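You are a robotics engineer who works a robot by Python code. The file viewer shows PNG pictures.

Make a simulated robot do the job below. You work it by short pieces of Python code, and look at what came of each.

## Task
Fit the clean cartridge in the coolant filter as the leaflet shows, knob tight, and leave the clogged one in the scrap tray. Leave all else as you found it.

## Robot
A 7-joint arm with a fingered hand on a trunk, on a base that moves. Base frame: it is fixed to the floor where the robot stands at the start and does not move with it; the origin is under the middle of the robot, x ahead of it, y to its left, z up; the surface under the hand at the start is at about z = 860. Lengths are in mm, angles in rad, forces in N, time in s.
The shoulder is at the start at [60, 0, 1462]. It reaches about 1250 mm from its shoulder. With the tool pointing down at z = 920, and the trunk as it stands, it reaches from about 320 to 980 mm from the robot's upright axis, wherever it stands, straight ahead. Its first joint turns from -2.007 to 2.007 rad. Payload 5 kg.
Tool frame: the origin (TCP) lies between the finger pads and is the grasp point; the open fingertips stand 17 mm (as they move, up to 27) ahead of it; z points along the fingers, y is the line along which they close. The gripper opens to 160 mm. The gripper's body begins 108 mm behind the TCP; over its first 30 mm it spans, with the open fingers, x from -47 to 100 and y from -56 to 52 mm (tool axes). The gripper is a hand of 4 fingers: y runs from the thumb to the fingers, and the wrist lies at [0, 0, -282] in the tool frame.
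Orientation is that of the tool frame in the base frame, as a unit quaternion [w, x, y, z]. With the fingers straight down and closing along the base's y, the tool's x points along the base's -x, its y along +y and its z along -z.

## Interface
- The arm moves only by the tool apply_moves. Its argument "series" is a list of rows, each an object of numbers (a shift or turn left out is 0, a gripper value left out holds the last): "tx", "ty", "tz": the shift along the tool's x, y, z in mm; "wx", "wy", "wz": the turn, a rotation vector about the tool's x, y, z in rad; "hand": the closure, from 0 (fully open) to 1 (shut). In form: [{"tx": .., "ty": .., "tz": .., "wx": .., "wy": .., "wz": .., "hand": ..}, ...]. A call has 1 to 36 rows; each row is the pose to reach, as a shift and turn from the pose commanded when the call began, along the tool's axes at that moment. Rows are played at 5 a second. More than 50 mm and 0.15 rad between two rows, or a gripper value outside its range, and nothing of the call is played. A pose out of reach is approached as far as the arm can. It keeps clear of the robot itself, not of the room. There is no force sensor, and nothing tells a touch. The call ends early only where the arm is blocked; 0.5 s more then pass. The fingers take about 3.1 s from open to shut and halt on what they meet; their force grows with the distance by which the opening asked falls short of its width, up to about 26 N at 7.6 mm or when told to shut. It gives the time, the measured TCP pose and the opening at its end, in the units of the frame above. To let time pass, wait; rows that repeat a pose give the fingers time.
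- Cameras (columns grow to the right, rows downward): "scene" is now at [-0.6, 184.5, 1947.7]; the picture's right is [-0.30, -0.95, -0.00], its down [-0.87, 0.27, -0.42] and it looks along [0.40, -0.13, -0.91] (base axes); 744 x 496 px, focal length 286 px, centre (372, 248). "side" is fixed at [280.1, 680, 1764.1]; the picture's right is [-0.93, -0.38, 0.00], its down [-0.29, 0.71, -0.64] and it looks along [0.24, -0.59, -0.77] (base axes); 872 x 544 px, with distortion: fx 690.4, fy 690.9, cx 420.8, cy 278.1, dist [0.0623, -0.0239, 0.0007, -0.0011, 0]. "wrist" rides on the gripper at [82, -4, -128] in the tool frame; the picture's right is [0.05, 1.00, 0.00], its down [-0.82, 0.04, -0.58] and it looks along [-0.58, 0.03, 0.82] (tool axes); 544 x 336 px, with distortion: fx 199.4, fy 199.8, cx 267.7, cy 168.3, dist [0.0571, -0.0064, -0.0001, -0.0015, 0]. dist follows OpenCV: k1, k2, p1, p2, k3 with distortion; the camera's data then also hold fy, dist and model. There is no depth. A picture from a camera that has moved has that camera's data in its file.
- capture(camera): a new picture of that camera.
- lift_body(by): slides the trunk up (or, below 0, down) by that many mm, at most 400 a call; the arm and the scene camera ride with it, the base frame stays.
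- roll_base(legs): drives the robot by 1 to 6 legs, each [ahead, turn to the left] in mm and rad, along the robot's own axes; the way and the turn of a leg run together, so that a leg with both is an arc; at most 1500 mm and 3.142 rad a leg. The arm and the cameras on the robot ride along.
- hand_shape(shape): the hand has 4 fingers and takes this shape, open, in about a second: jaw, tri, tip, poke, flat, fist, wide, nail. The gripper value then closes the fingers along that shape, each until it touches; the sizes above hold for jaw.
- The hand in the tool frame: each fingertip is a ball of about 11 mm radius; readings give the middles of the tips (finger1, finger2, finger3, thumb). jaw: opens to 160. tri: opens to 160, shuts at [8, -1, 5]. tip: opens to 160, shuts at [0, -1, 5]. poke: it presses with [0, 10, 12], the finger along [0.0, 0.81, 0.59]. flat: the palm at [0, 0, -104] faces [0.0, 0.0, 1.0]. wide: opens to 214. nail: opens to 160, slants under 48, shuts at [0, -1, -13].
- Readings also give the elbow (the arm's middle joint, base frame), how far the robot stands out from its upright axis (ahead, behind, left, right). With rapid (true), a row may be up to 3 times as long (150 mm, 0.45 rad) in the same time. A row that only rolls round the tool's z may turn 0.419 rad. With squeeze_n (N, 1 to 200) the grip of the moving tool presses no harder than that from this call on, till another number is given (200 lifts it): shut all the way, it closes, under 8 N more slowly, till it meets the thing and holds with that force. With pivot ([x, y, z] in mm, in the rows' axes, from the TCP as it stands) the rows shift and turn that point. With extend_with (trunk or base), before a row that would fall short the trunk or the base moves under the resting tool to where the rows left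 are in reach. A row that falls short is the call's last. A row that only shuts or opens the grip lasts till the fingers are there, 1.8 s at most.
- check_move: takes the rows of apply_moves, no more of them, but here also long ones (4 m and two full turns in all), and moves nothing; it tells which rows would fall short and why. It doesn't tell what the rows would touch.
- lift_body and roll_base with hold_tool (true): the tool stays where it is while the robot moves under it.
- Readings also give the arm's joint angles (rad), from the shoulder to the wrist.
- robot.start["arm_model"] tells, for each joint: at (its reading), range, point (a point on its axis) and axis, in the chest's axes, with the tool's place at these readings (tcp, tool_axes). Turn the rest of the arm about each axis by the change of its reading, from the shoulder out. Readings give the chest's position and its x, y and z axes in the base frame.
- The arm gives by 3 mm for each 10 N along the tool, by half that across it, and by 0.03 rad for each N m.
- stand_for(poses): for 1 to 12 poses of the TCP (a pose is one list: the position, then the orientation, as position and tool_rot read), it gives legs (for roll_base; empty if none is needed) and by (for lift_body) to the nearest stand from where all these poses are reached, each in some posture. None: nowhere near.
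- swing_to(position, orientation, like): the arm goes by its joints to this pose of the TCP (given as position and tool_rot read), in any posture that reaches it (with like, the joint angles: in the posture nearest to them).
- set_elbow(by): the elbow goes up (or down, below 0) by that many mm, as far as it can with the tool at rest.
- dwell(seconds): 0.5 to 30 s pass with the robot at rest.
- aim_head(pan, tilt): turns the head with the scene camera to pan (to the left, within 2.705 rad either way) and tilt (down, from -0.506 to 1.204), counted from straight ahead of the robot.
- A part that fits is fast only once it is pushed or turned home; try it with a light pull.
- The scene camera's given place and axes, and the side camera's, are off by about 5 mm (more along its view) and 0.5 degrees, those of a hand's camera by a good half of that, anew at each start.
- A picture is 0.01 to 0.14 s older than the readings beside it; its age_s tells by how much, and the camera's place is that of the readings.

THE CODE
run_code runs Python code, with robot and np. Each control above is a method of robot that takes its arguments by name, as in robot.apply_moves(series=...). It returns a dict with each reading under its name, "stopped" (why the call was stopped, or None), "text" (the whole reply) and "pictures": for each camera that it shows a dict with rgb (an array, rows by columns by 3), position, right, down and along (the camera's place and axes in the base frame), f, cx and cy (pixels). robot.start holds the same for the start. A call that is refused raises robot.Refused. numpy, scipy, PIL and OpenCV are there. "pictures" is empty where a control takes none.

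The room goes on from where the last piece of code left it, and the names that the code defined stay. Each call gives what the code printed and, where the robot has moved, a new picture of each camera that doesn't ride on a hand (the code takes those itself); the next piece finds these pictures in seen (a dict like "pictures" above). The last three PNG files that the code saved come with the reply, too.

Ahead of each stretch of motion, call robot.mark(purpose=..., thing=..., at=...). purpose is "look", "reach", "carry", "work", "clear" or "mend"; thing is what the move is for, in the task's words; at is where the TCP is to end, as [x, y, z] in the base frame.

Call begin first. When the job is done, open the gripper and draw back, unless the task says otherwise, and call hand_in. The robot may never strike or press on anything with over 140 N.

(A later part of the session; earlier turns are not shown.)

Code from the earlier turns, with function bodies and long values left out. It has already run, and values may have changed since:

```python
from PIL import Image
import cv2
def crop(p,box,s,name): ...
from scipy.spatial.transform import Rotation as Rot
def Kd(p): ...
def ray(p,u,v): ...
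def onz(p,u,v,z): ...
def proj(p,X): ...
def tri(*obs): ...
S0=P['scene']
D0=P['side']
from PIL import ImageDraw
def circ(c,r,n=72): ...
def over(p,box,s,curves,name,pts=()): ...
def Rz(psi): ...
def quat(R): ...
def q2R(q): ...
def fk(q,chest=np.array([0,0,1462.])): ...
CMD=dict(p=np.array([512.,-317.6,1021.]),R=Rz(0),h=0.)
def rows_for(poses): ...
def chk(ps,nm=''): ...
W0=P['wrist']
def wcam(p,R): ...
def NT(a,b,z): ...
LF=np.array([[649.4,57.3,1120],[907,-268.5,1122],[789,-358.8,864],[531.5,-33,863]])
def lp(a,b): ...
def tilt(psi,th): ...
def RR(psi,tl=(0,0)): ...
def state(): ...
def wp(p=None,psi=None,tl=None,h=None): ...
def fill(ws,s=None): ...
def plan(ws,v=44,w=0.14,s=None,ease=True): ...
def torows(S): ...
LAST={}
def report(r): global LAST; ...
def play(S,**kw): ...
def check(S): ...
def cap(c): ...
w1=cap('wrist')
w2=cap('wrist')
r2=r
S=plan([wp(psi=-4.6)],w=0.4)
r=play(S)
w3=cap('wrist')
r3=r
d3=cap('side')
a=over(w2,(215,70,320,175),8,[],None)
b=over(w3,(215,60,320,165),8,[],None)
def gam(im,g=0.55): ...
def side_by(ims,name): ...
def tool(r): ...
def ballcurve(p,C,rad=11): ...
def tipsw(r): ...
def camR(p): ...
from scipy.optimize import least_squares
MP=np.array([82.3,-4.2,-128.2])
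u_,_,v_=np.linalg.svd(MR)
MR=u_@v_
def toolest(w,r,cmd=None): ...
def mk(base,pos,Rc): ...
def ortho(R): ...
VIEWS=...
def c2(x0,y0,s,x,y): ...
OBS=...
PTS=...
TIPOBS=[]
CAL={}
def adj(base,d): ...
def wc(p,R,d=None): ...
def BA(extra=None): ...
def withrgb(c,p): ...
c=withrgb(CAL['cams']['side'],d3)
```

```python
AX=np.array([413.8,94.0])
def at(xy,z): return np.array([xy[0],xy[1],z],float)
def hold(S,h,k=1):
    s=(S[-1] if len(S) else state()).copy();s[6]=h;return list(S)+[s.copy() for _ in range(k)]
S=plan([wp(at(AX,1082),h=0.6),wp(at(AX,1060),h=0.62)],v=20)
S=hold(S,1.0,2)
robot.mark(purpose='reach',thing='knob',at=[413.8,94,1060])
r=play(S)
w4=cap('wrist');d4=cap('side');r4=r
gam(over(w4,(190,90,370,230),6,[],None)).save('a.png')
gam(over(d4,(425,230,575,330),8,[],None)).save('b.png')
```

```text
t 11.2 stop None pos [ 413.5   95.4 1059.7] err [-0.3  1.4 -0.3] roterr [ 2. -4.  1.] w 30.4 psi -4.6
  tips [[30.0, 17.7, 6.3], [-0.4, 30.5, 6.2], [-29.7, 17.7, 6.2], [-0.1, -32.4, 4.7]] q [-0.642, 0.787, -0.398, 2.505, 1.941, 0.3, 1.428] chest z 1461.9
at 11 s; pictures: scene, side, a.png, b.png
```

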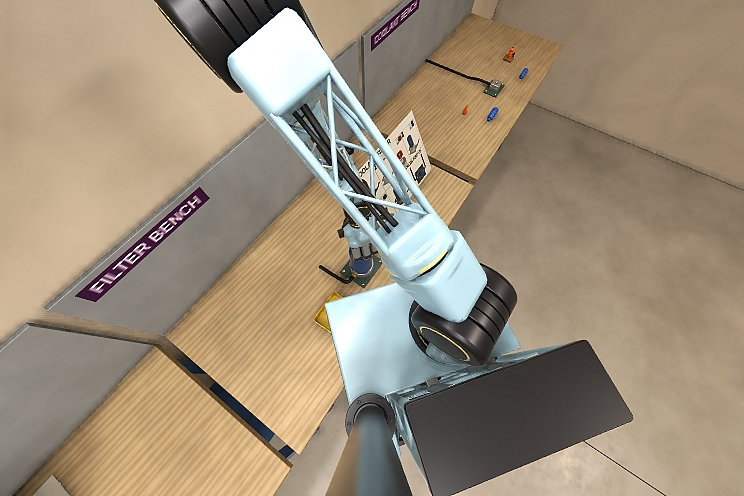

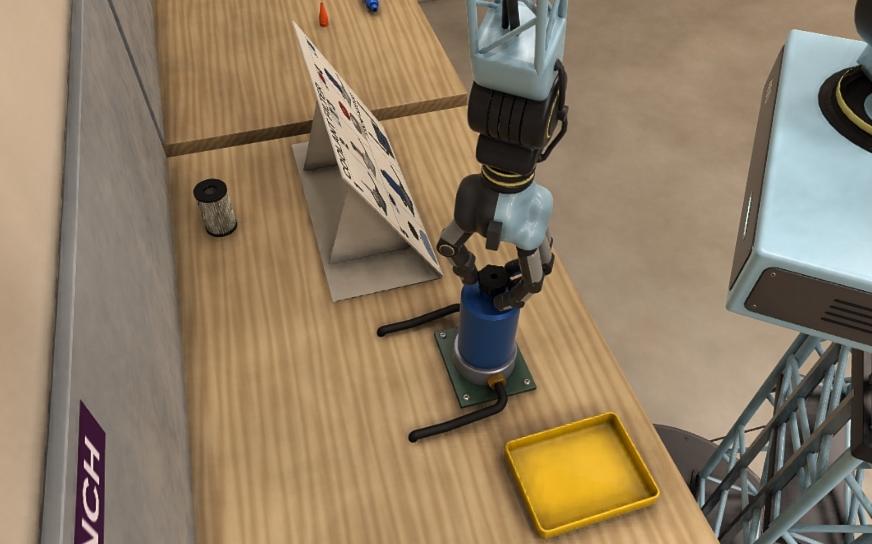

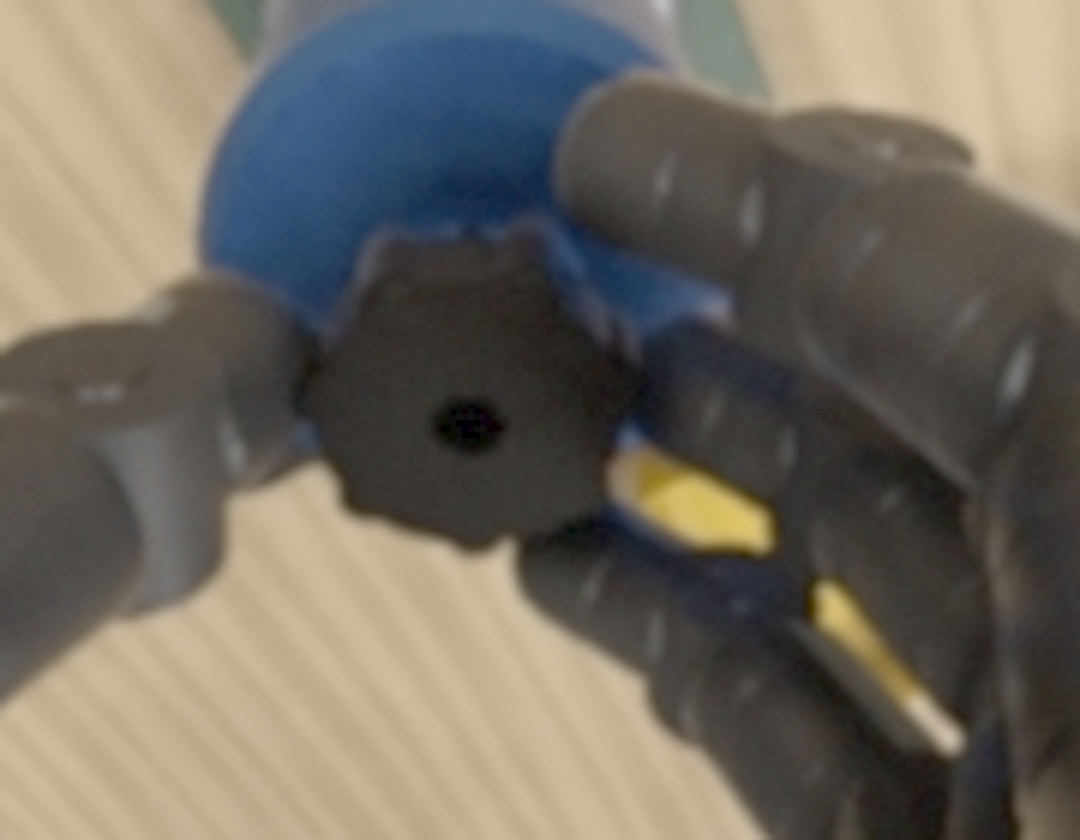

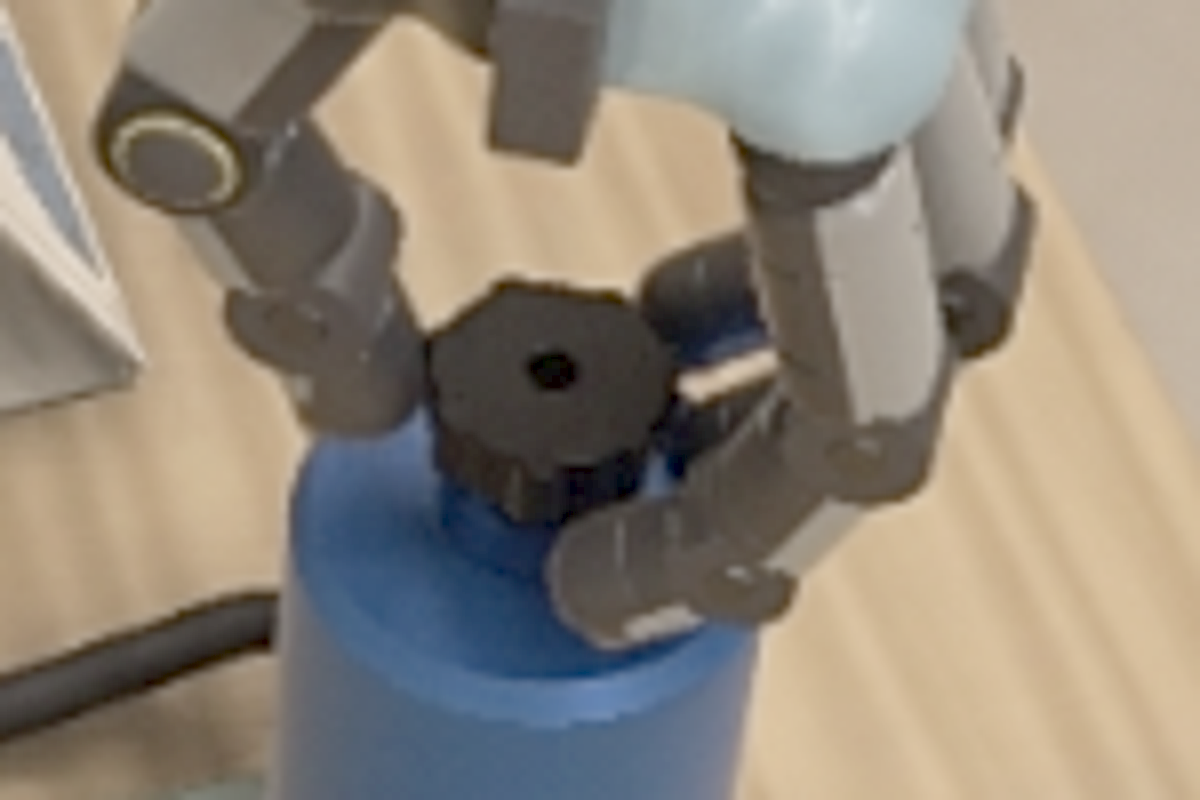

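```python
robot.mark(purpose='work',thing='knob',at=[413.8,94,1060])
S=plan([wp(psi=-3.4)],w=0.2)
r=play(S)
def shots(wbox=(190,90,370,230),dbox=(425,230,575,330),ws=4,ds=5.6,name='a.png'):
    w=cap('wrist');d=cap('side')
    side_by([gam(over(w,wbox,ws,[],None)),gam(over(d,dbox,ds,[],None))],name);return w,d
w5,d5=shots()
```

```text
t 13.2 stop None pos [ 414.6   97.7 1059.5] err [ 0.8  3.7 -0.5] roterr [4. 3. 2.] w 20.1 psi -3.4
  tips [[30.3, -2.2, 1.3], [0.2, 29.2, 5.6], [-29.8, -4.0, 1.2], [0.1, -25.7, 2.1]] q [-0.857, 0.873, -0.623, 2.499, 1.815, 0.482, 0.407] chest z 1461.9
at 13 s; pictures: scene, side, a.png
```

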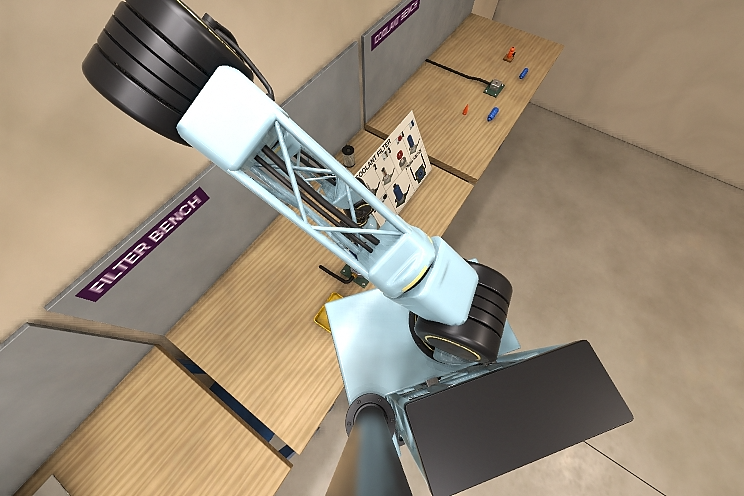

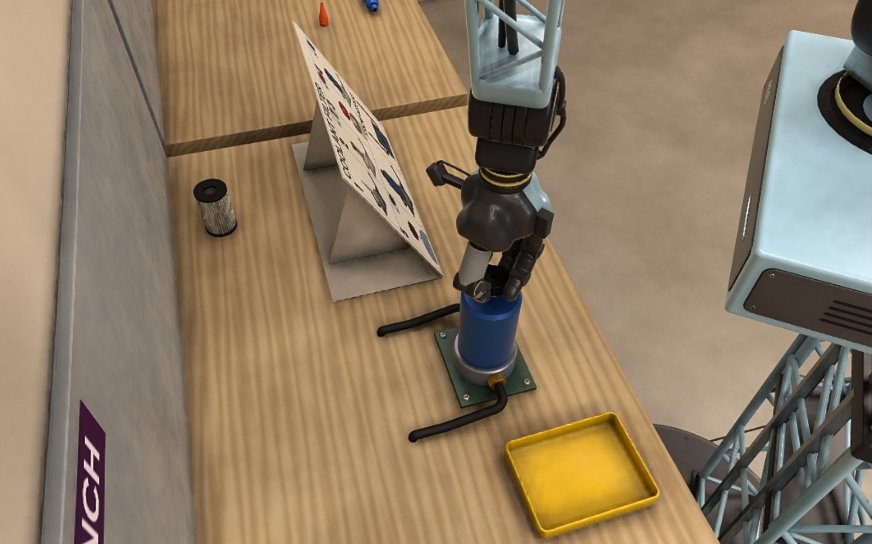

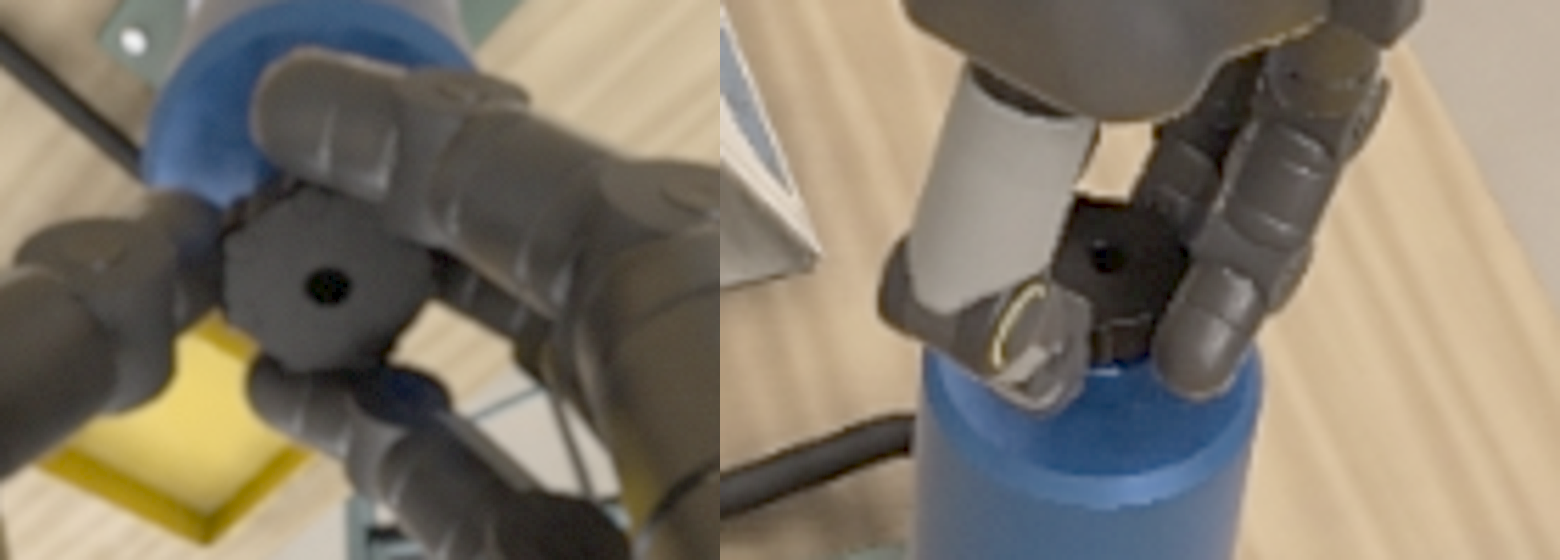

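```python
r5=LAST
def topview(c,rgb,cen,z,half=32,s=10,g=0.5):
    xs=np.linspace(-half,half,2*half*s);X,Y=np.meshgrid(xs,-xs)
    m=proj(c,np.stack([cen[0]+X.ravel(),cen[1]+Y.ravel(),np.full(X.size,z)],1)).reshape(*X.shape,2).astype(np.float32)
    im=gam(Image.fromarray(cv2.remap(rgb,m[...,0],m[...,1],cv2.INTER_CUBIC)),g)
    d=ImageDraw.Draw(im);c0=half*s;d.line([c0-8,c0,c0+8,c0],fill='red');d.line([c0,c0-8,c0,c0+8],fill='red')
    return im
SD=CAL['cams']['side']
def wcal(w,r): return withrgb(wc(*toolest(w,r)),w)
side_by([topview(wcal(w4,r4),w4['rgb'],AX,1063),topview(wcal(w5,r5),w5['rgb'],AX,1063)],'a.png')
side_by([topview(SD,d4['rgb'],AX,1063),topview(SD,d5['rgb'],AX,1063)],'b.png')
```

```text
at 13 s; pictures: a.png, b.png
```

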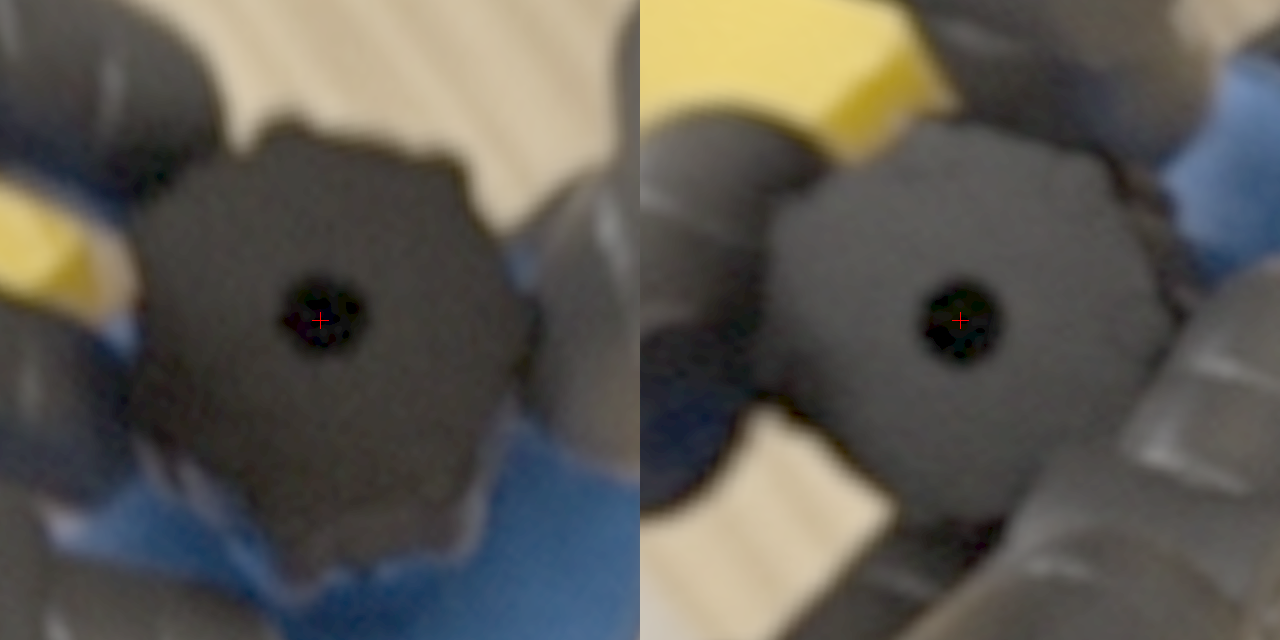

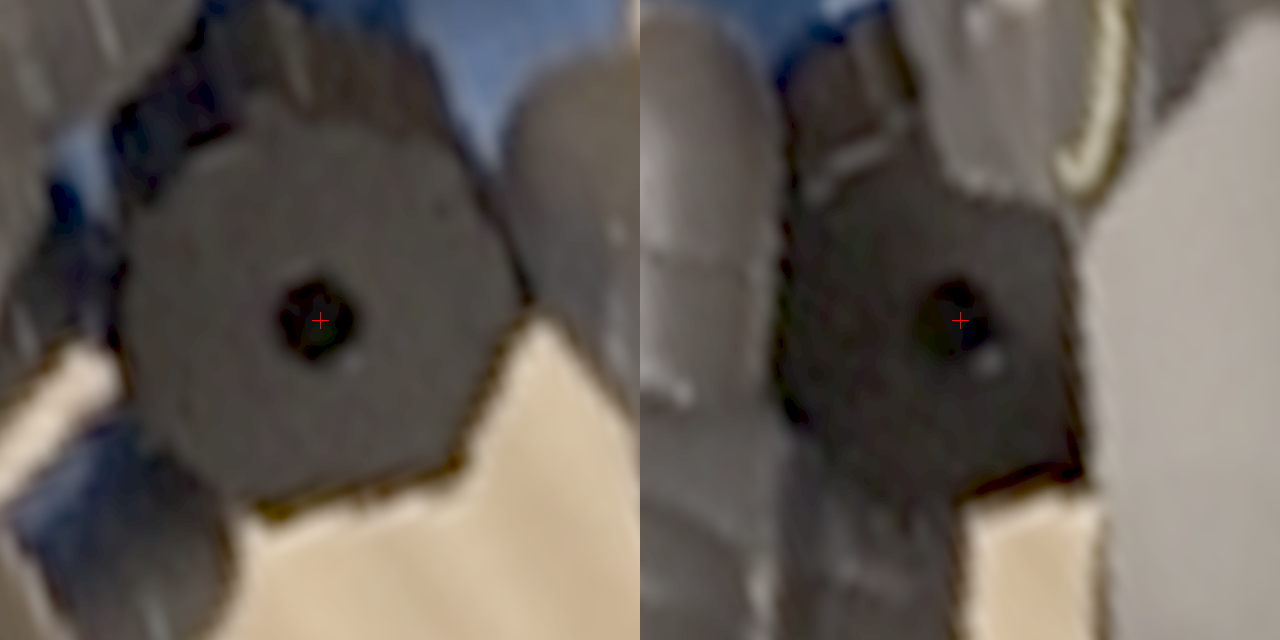

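```python
S=plan([wp(psi=-2.95)],w=0.12)
r6=play(S)
w6=cap('wrist');d6=cap('side')
side_by([topview(wcal(w5,r5),w5['rgb'],AX,1063),topview(wcal(w6,r6),w6['rgb'],AX,1063)],'a.png')
side_by([topview(SD,d5['rgb'],AX,1063),topview(SD,d6['rgb'],AX,1063)],'b.png')
```

```text
t 14.5 stop None pos [ 414.4   98.4 1059.9] err [ 0.6  4.4 -0.1] roterr [1. 6. 3.] w 20.1 psi -2.95
  tips [[30.3, -2.2, 1.3], [0.1, 30.5, 6.1], [-29.8, -4.0, 1.2], [0.1, -25.7, 2.1]] q [-0.92, 0.913, -0.688, 2.498, 1.806, 0.546, -0.012] chest z 1462.0
at 14 s; pictures: scene, side, a.png, b.png
```

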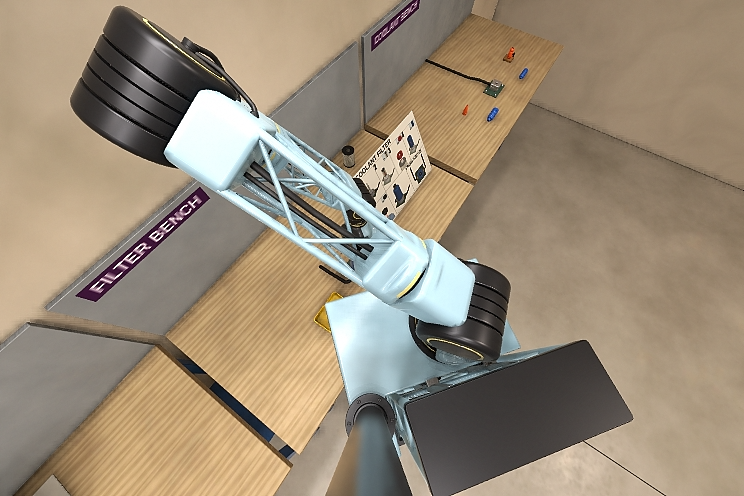

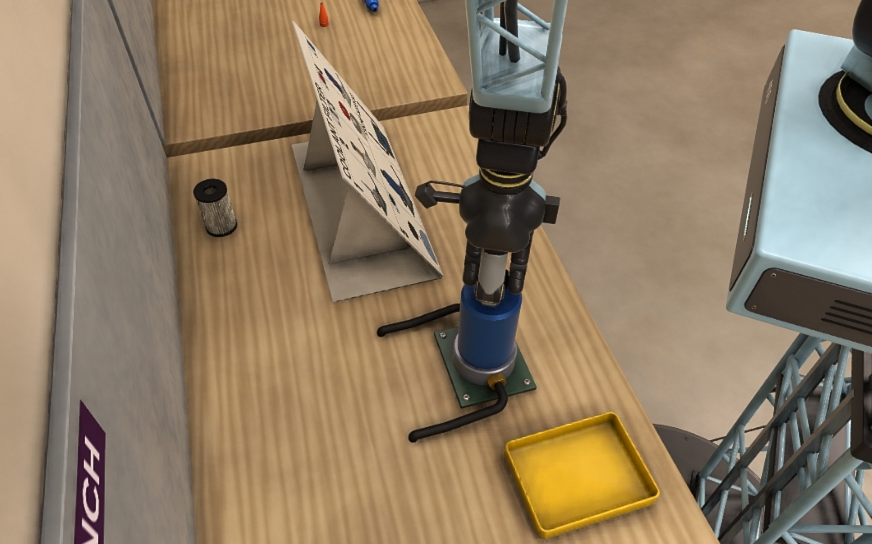

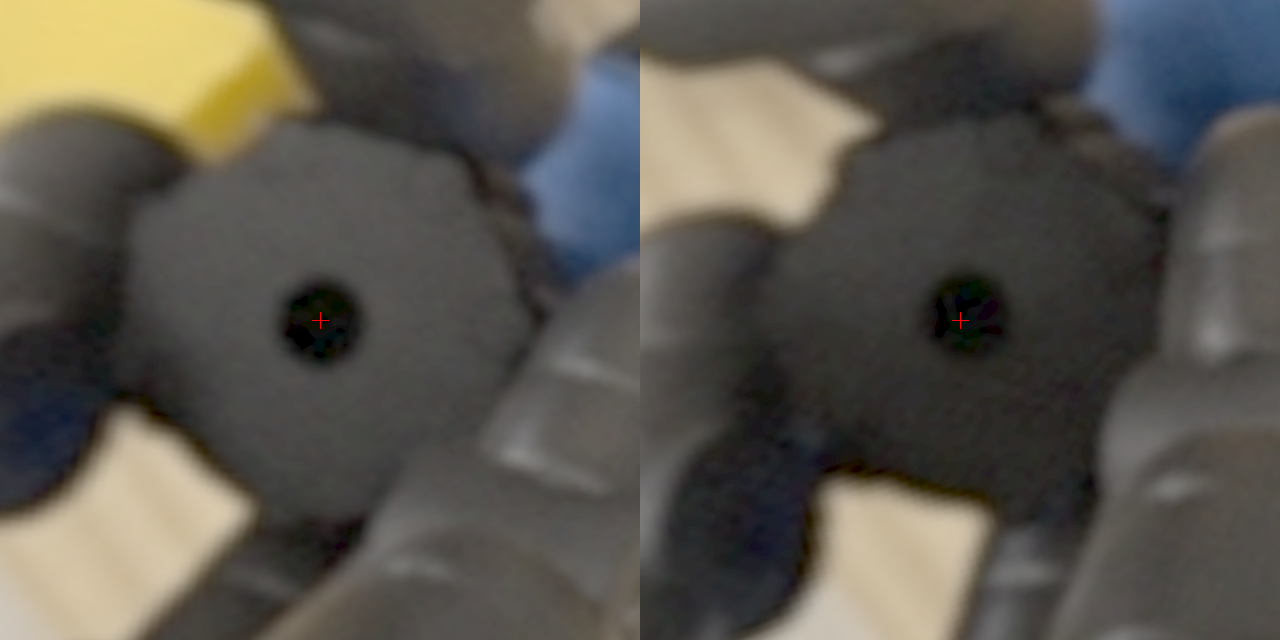

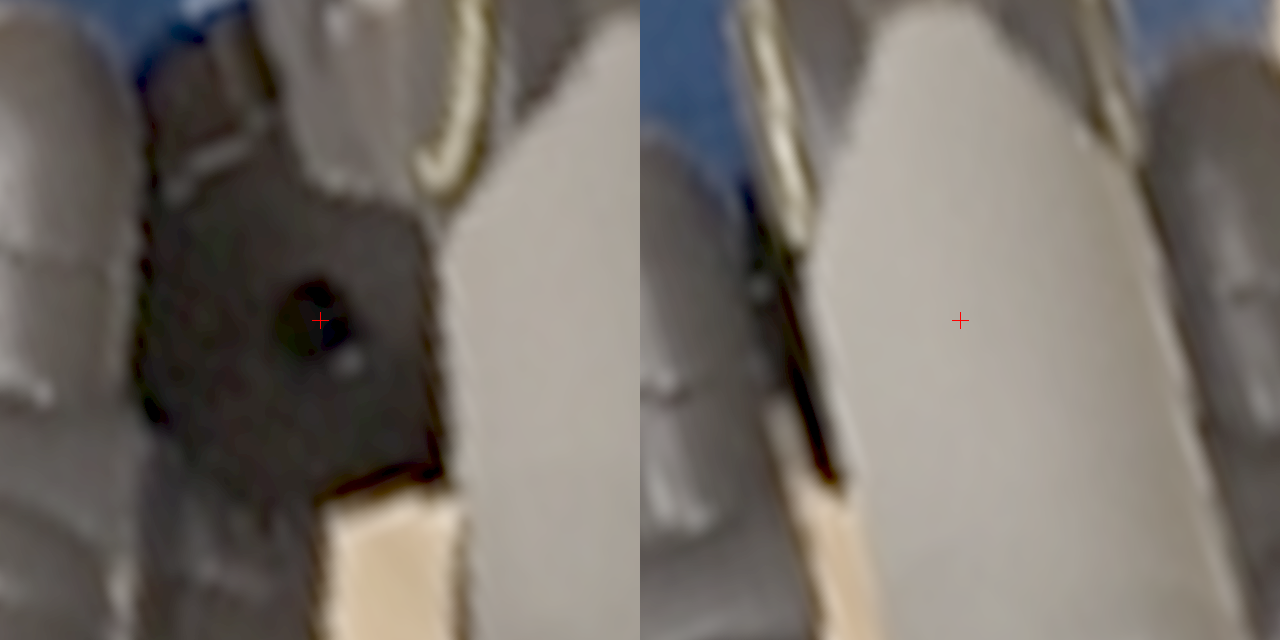

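```python
def screw(psi1,z1,off1,w=0.36,ax=None,h=None):
    ax=AX if ax is None else ax
    s0=state();off0=Rz(s0[3]).T@(at(ax,s0[2])-s0[:3])
    N=int(np.ceil(abs(psi1-s0[3])/w+1));st=np.ones(N);st[0]=st[-1]=0.5;u=np.cumsum(st)/st.sum();S=[]
    for i,a in enumerate(u):
        s=s0.copy();s[3]=s0[3]+a*(psi1-s0[3]);b=min(1,(i+1)/3)
        off=off0*(1-b)+np.array([off1[0],off1[1],0])*b
        s[:3]=at(ax,s0[2]+a*(z1-s0[2]))-Rz(s[3])@off
        if h is not None:s[6]=h
        S.append(s)
    return S
S=screw(1.3,1062.5,(0,3));check(S)
try:
    r7=play(S)
    w7=cap('wrist');d7=cap('side');print(r7['text'].split('\n')[8])
    side_by([topview(wcal(w7,r7),w7['rgb'],AX,1065),gam(over(d7,(440,235,550,325),7,[],None))],'a.png')
except robot.Refused as e: print('refused',e)
```

```text
13 would fall short: row 10, 11, 12, 13 (row 10: the arm would meet the robot's body; short by 0.0 mm and 0.07 rad; another posture of the arm reaches the last pose; with extend_with the robot looks for a place from which the rows are in reach)
t 18.4 stop None pos [ 415.5   89.8 1061.6] err [-1.19 -3.4  -0.9 ] roterr [   2.    1. -952.] w 15.7 psi 1.3
  tips [[29.6, -6.1, 1.1], [0.5, 30.9, 7.0], [-30.1, -5.7, 1.0], [-1.0, -24.8, 3.1]] q [-1.436, 1.744, -1.295, 2.503, 1.897, 1.552, -3.011] chest z 1464.6
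out of reach, approached as far as the arm can: row 10 (row 10: the arm would meet the robot's body; short by 0.0 mm and 0.07 rad)
at 18 s; pictures: scene, side, a.png
```

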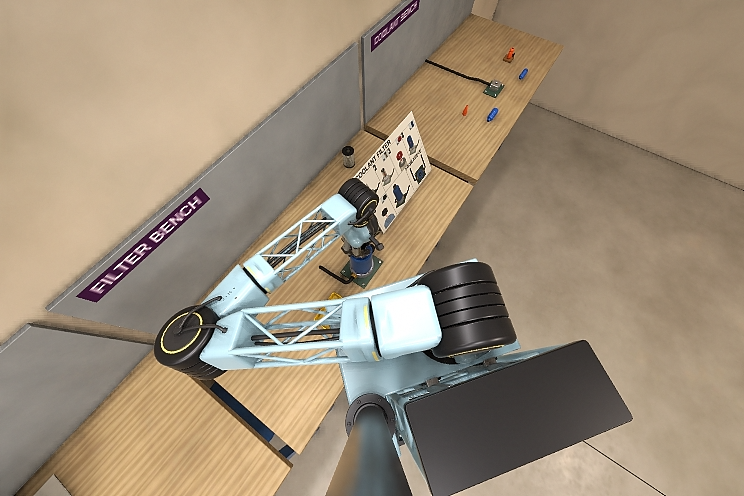

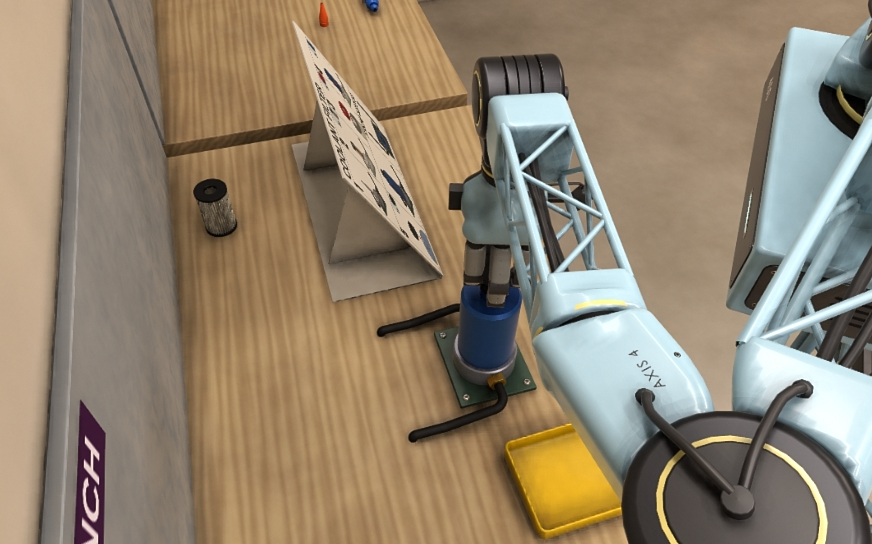

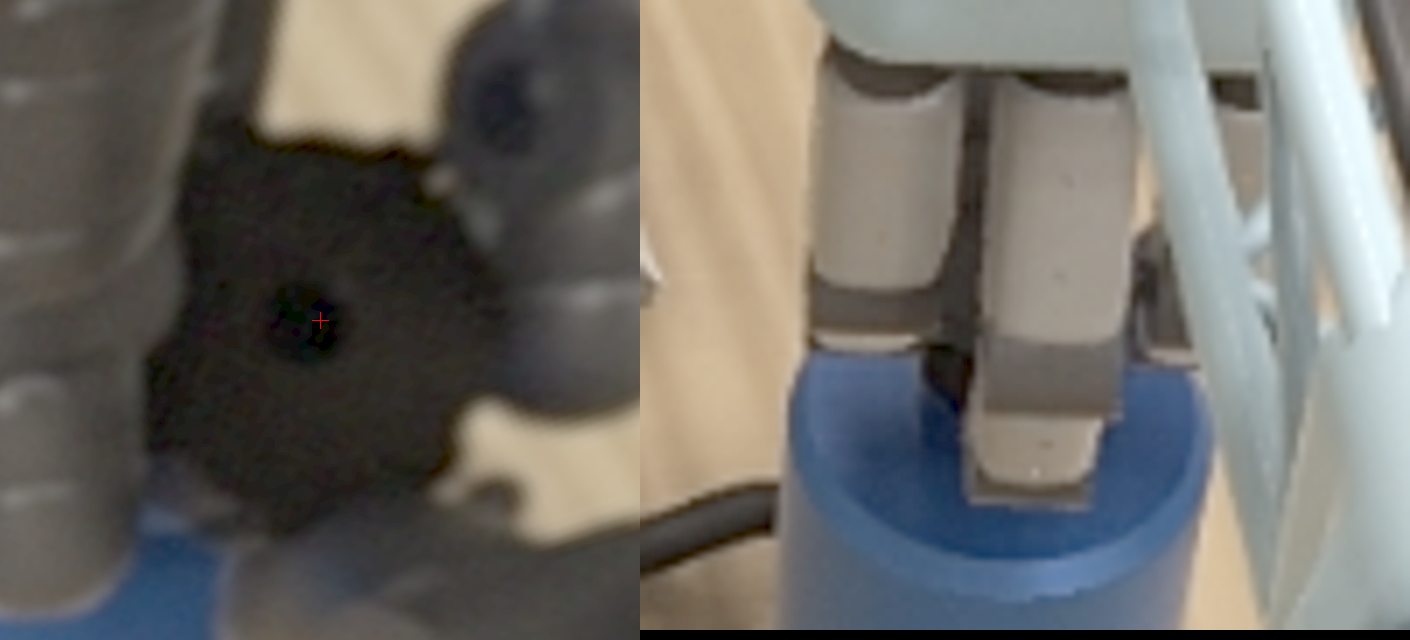

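```python
print(r7['text'])
s=S[9].copy();s[3]=0.346
def setcmd(s): CMD.update(p=np.array(s[:3],float),psi=float(s[3]),tv=np.array(s[4:6],float),h=float(s[6]),R=RR(s[3],s[4:6]))
setcmd(s)
def check(S):
    S=list(S);k=max(1,int(np.ceil(len(S)/36)));S2=S[::-1][::k][::-1]
    t=robot.check_move(series=torows(S2))['text'].split('\n')[0]
    if 'every row is in reach' not in t: raise RuntimeError(t)
S=plan([wp(CMD['p']+[0,0,4])]);check(S)
r8=play(S);print(r8['elbow'])
w8=cap('wrist');d8=cap('side')
side_by([gam(over(w7,(210,110,330,220),6,[],None)),gam(over(w8,(210,110,330,220),6,[],None))],'a.png')
```

```text
t: 18.4
position: [415.5, 89.8, 1061.6]
tool_rot: [0.0, -0.173, 0.985, 0.001]
width: 15.7
shape: jaw
fingertips: [[29.6, -6.1, 1.1], [0.5, 30.9, 7.0], [-30.1, -5.7, 1.0], [-1.0, -24.8, 3.1]]
joint angles: [-1.436, 1.744, -1.295, 2.503, 1.897, 1.552, -3.011]
elbow: [166.8, 478.8, 1364.7]
out of reach, approached as far as the arm can: row 10 (row 10: the arm would meet the robot's body; short by 0.0 mm and 0.07 rad)
joints allow a turn about the tool's z of: [6.283, 0.0]
trunk travel left (down, up): [-817.0, 173.0]
robot x, y, heading: [-0.9, -2.3, 0.002]
stands out: [469.0, 310.0, 563.0, 350.0]
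chest position: [0.5, 0.9, 1464.6]
chest axes: [[1.0, -0.0001, -0.0002], [0.0001, 1.0, 0.0001], [0.0002, -0.0001, 1.0]]
head pan, tilt: [-0.302, 1.136]
t 18.9 stop None pos [ 415.2   90.2 1062.8] err [ 0.19 -1.05 -3.18] roterr [4. 1. 2.] w 15.3 psi 0.346
  tips [[29.6, -6.1, 1.1], [0.5, 30.9, 7.0], [-30.1, -5.7, 1.0], [0.5, -25.2, 3.4]] q [-1.438, 1.747, -1.304, 2.506, 1.892, 1.56, -3.011] chest z 1463.3
[164.2, 483.0, 1365.9]
at 19 s; pictures: scene, side, a.png
```

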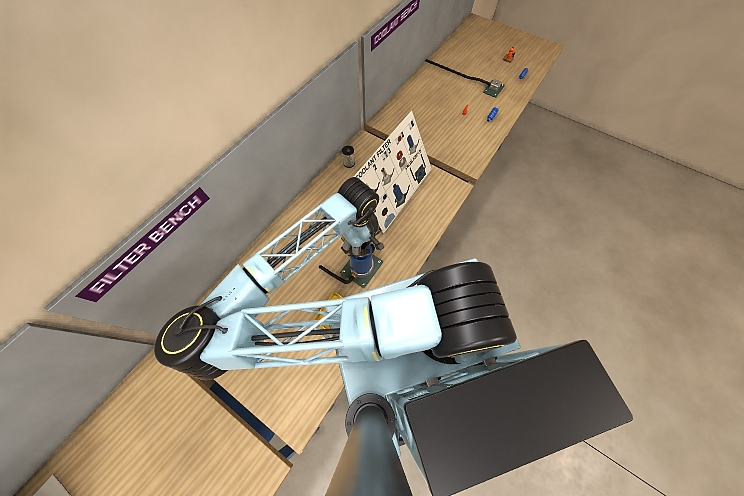

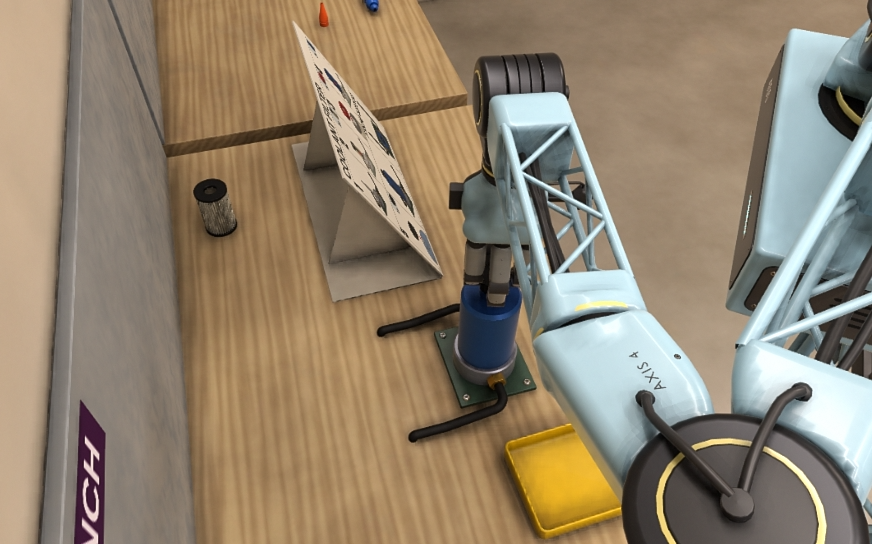

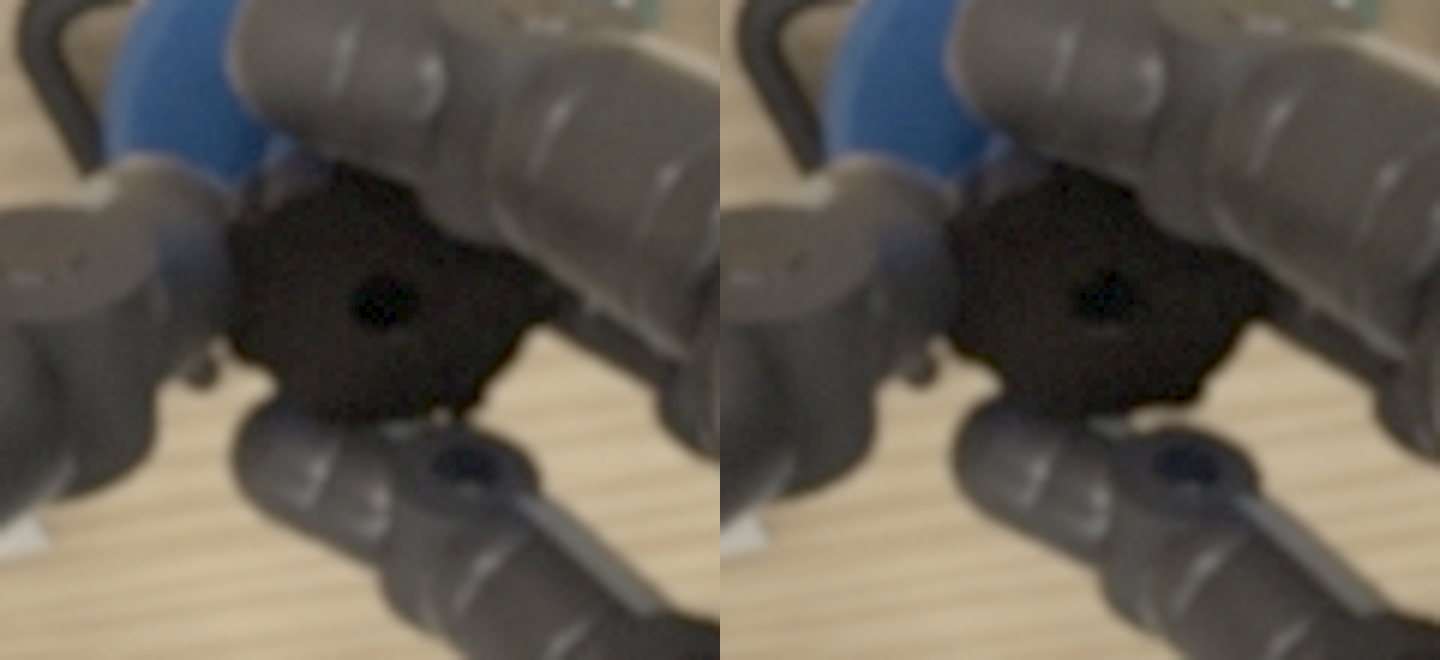

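```python
robot.mark(purpose='reach',thing='knob',at=[413.8,94,1061])
S=plan([wp(CMD['p']-[0,0,4])]);S=hold(S,0.62,1)
s=S[-1].copy();s[:3]=at(AX,1061.5);S.append(s)
r=play(S)
r=robot.set_elbow(by=430);report(r);print(r['elbow'],r['text'].split('\n')[8])
S=screw(-5.4,1061.5,(0,0),w=0.41);check(S)
r9=play(S);print(r9['elbow'],r9['text'].split('\n')[8])
w9=cap('wrist');d9=cap('side')
side_by([topview(wcal(w9,r9),w9['rgb'],AX,1063),topview(SD,d9['rgb'],AX,1063)],'a.png')
side_by([gam(over(d,(465,255,525,305),12,[],None)) for d in(d3,d9)],'b.png')
```

```text
t 21.1 stop None pos [ 413.7   93.2 1060.5] err [-0.1 -0.8 -1. ] roterr [2. 0. 2.] w 64.2 psi 0.346
  tips [[30.4, 41.1, 5.9], [-0.5, 46.1, 5.8], [-29.4, 40.2, 6.5], [-0.4, -44.7, 4.2]] q [-1.447, 1.744, -1.297, 2.505, 1.895, 1.553, -3.002] chest z 1463.0
Traceback (most recent call last):
  File "code18", line 6, in <module>
    r=robot.set_elbow(by=430);report(r);print(r['elbow'],r['text'].split('\n')[8])
Refused: 430 is not a number from -400 to 400
at 21 s; pictures: scene, side
```

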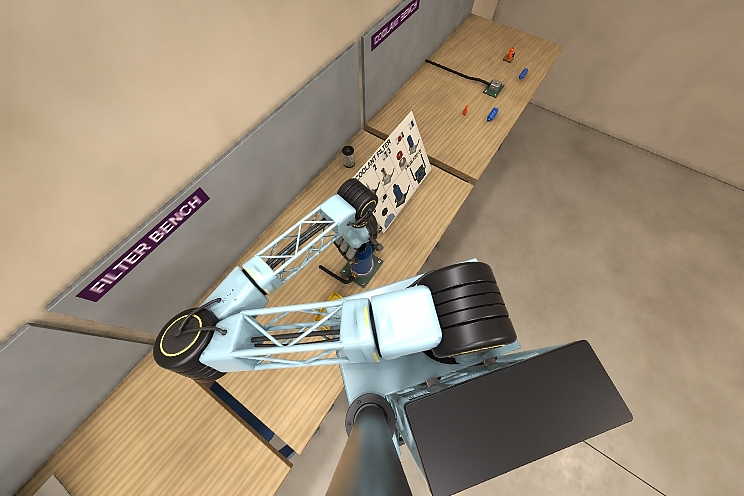

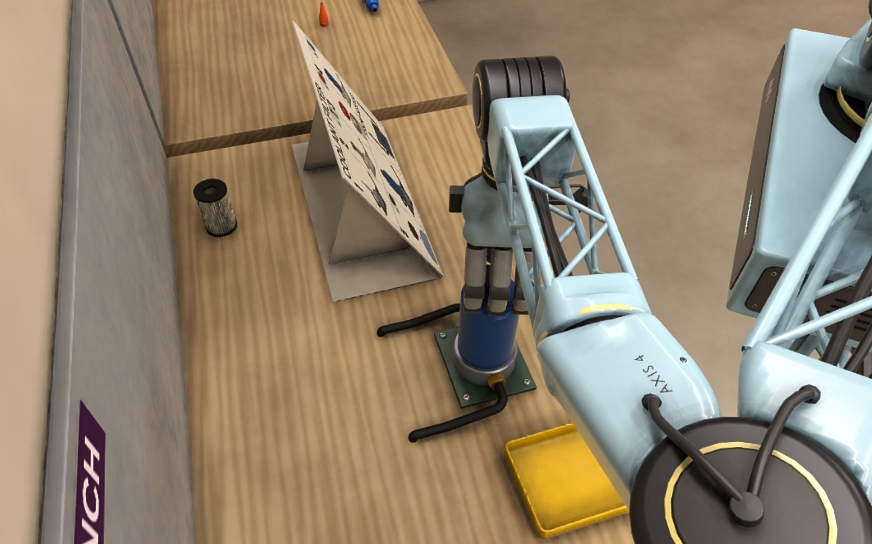

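```python
r=robot.set_elbow(by=400);report(r);print(r['elbow'],r['text'].split('\n')[8])
S=screw(-5.4,1061.5,(0,0),w=0.41);check(S)
r9=play(S);print(r9['elbow'],r9['text'].split('\n')[8])
w9=cap('wrist');d9=cap('side')
side_by([topview(wcal(w9,r9),w9['rgb'],AX,1063),topview(SD,d9['rgb'],AX,1063)],'a.png')
side_by([gam(over(d,(465,255,525,305),12,[],None)) for d in(d3,d9)],'b.png')
```

```text
t 21.6 stop None pos [ 413.5   92.9 1060.6] err [-0.3 -1.1 -0.9] roterr [2. 0. 2.] w 61.2 psi 0.346
  tips [[30.4, 41.1, 5.9], [-0.4, 41.8, 7.2], [-29.4, 40.2, 6.5], [0.3, -43.9, 4.0]] q [-1.442, 1.728, -1.288, 2.505, 1.894, 1.534, -3.009] chest z 1463.6
[166.1, 481.3, 1371.4] out of reach, approached as far as the arm can: row 1
t 25.8 stop None pos [ 413.1   93.1 1062.1] err [-0.7 -0.9  0.6] roterr [-1. -3. -5.] w 61.0 psi -5.4
  tips [[30.4, 41.1, 5.9], [-0.1, 40.5, 7.2], [-29.4, 40.2, 6.5], [0.1, -43.3, 3.6]] q [-1.133, 1.096, -0.922, 2.508, 1.805, 0.813, 2.525] chest z 1462.9
[284.2, 398.2, 1667.6] joints allow a turn about the tool's z of: [1.745, -5.585]
at 26 s; pictures: scene, side, a.png, b.png
```

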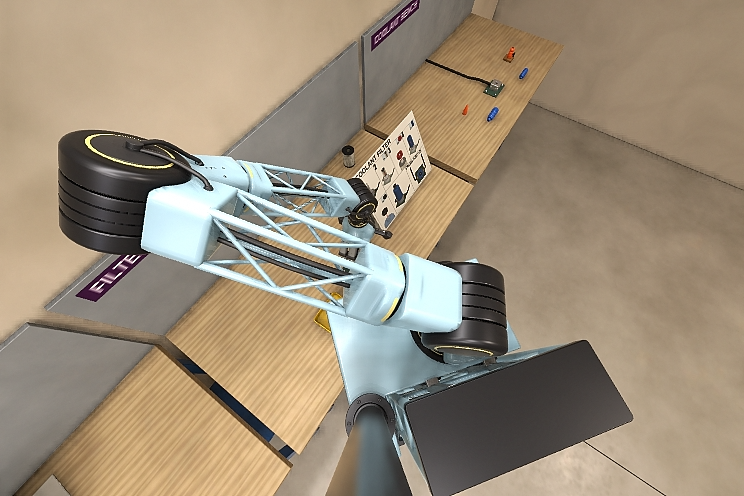

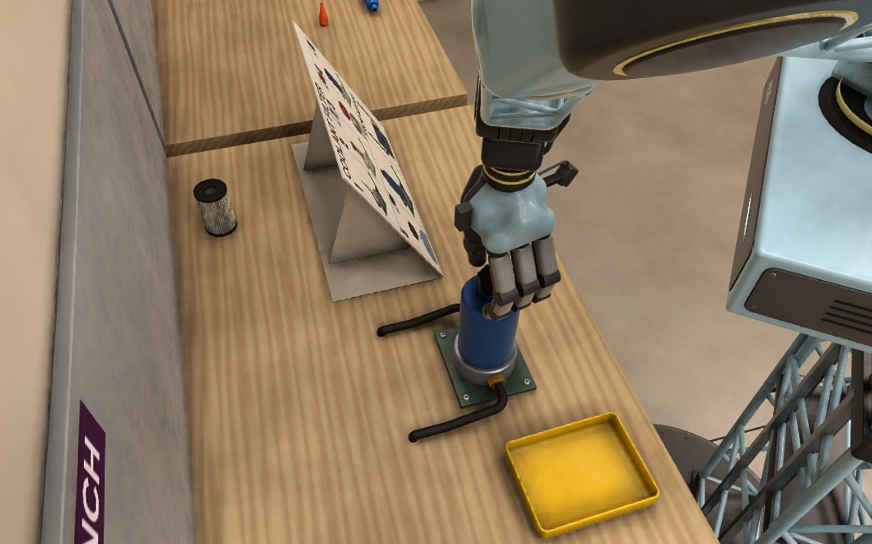

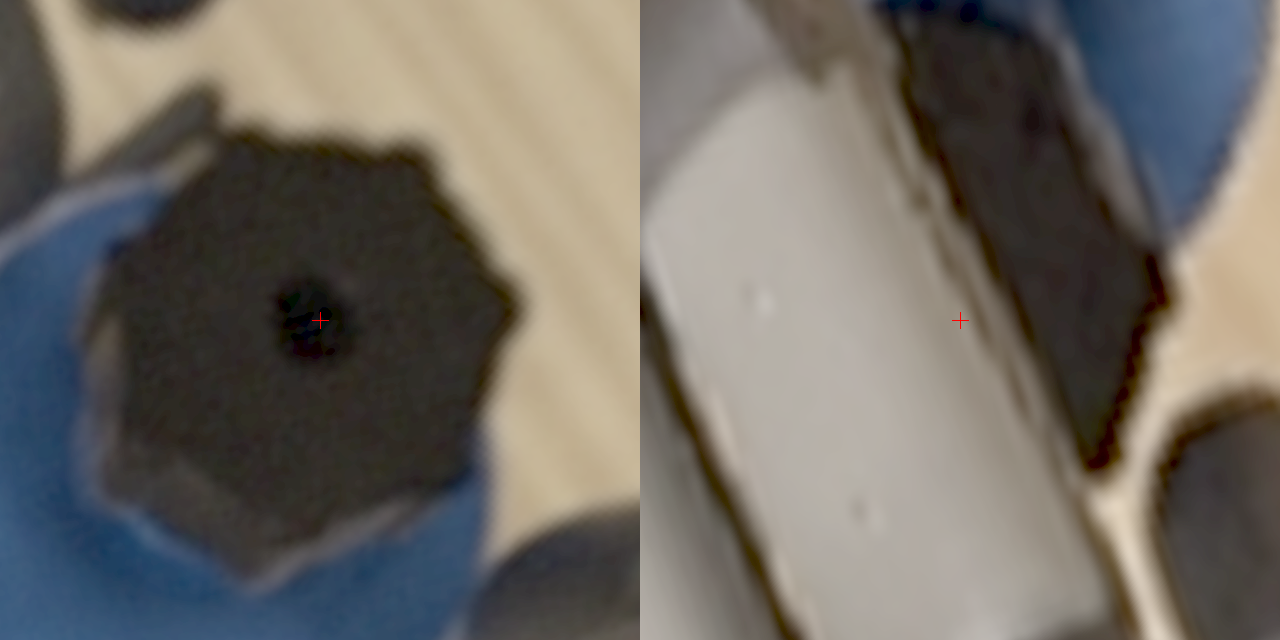

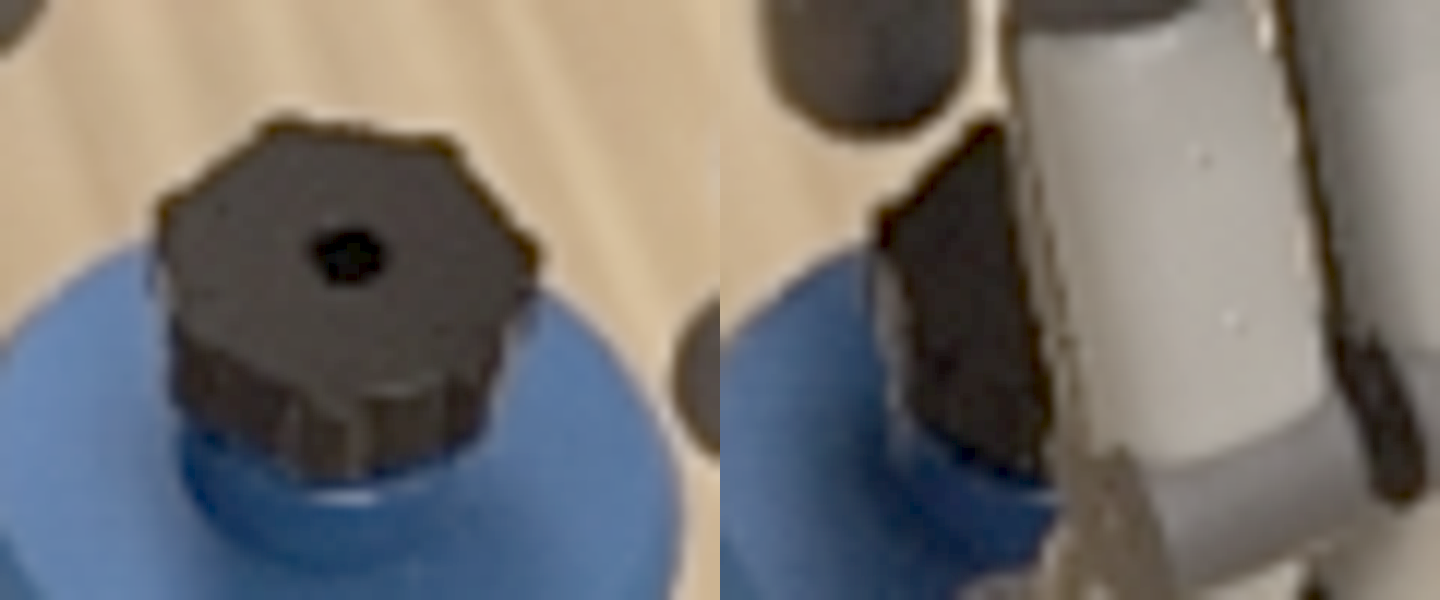

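```python
robot.mark(purpose='work',thing='knob',at=[413.8,94,1063])
S=hold([],0.82,2);r=play(S)
S=screw(-0.4,1066.5,(0,0),w=0.41);check(S)
r10=play(S);print(r10['elbow'],r10['text'].split('\n')[8])
w10=cap('wrist');d10=cap('side')
side_by([gam(over(w,(210,110,330,220),6,[],None)) for w in (w9,w10)],'a.png')
```

```text
t 27.7 stop None pos [ 415.5   92.4 1062.7] err [ 1.7 -1.6  1.2] roterr [ 2. -4. -1.] w 30.5 psi -5.4
  tips [[29.3, 18.3, 4.1], [-0.5, 30.4, 6.1], [-30.7, 17.8, 4.3], [-0.3, -26.7, 3.5]] q [-1.129, 1.098, -0.923, 2.505, 1.799, 0.817, 2.522] chest z 1462.9
t 31.5 stop None pos [ 413.4   93.  1065.3] err [-0.4 -1.  -1.2] roterr [-2.  2.  8.] w 30.5 psi -0.4
  tips [[30.3, 22.6, 4.7], [0.0, 29.3, 7.1], [-29.9, 22.7, 4.7], [0.2, -29.0, 4.2]] q [-1.408, 1.606, -1.251, 2.508, 1.854, 1.41, -2.306] chest z 1463.0
[180.4, 487.5, 1432.1] joints allow a turn about the tool's z of: [6.283, -0.698]
at 32 s; pictures: scene, side, a.png
```

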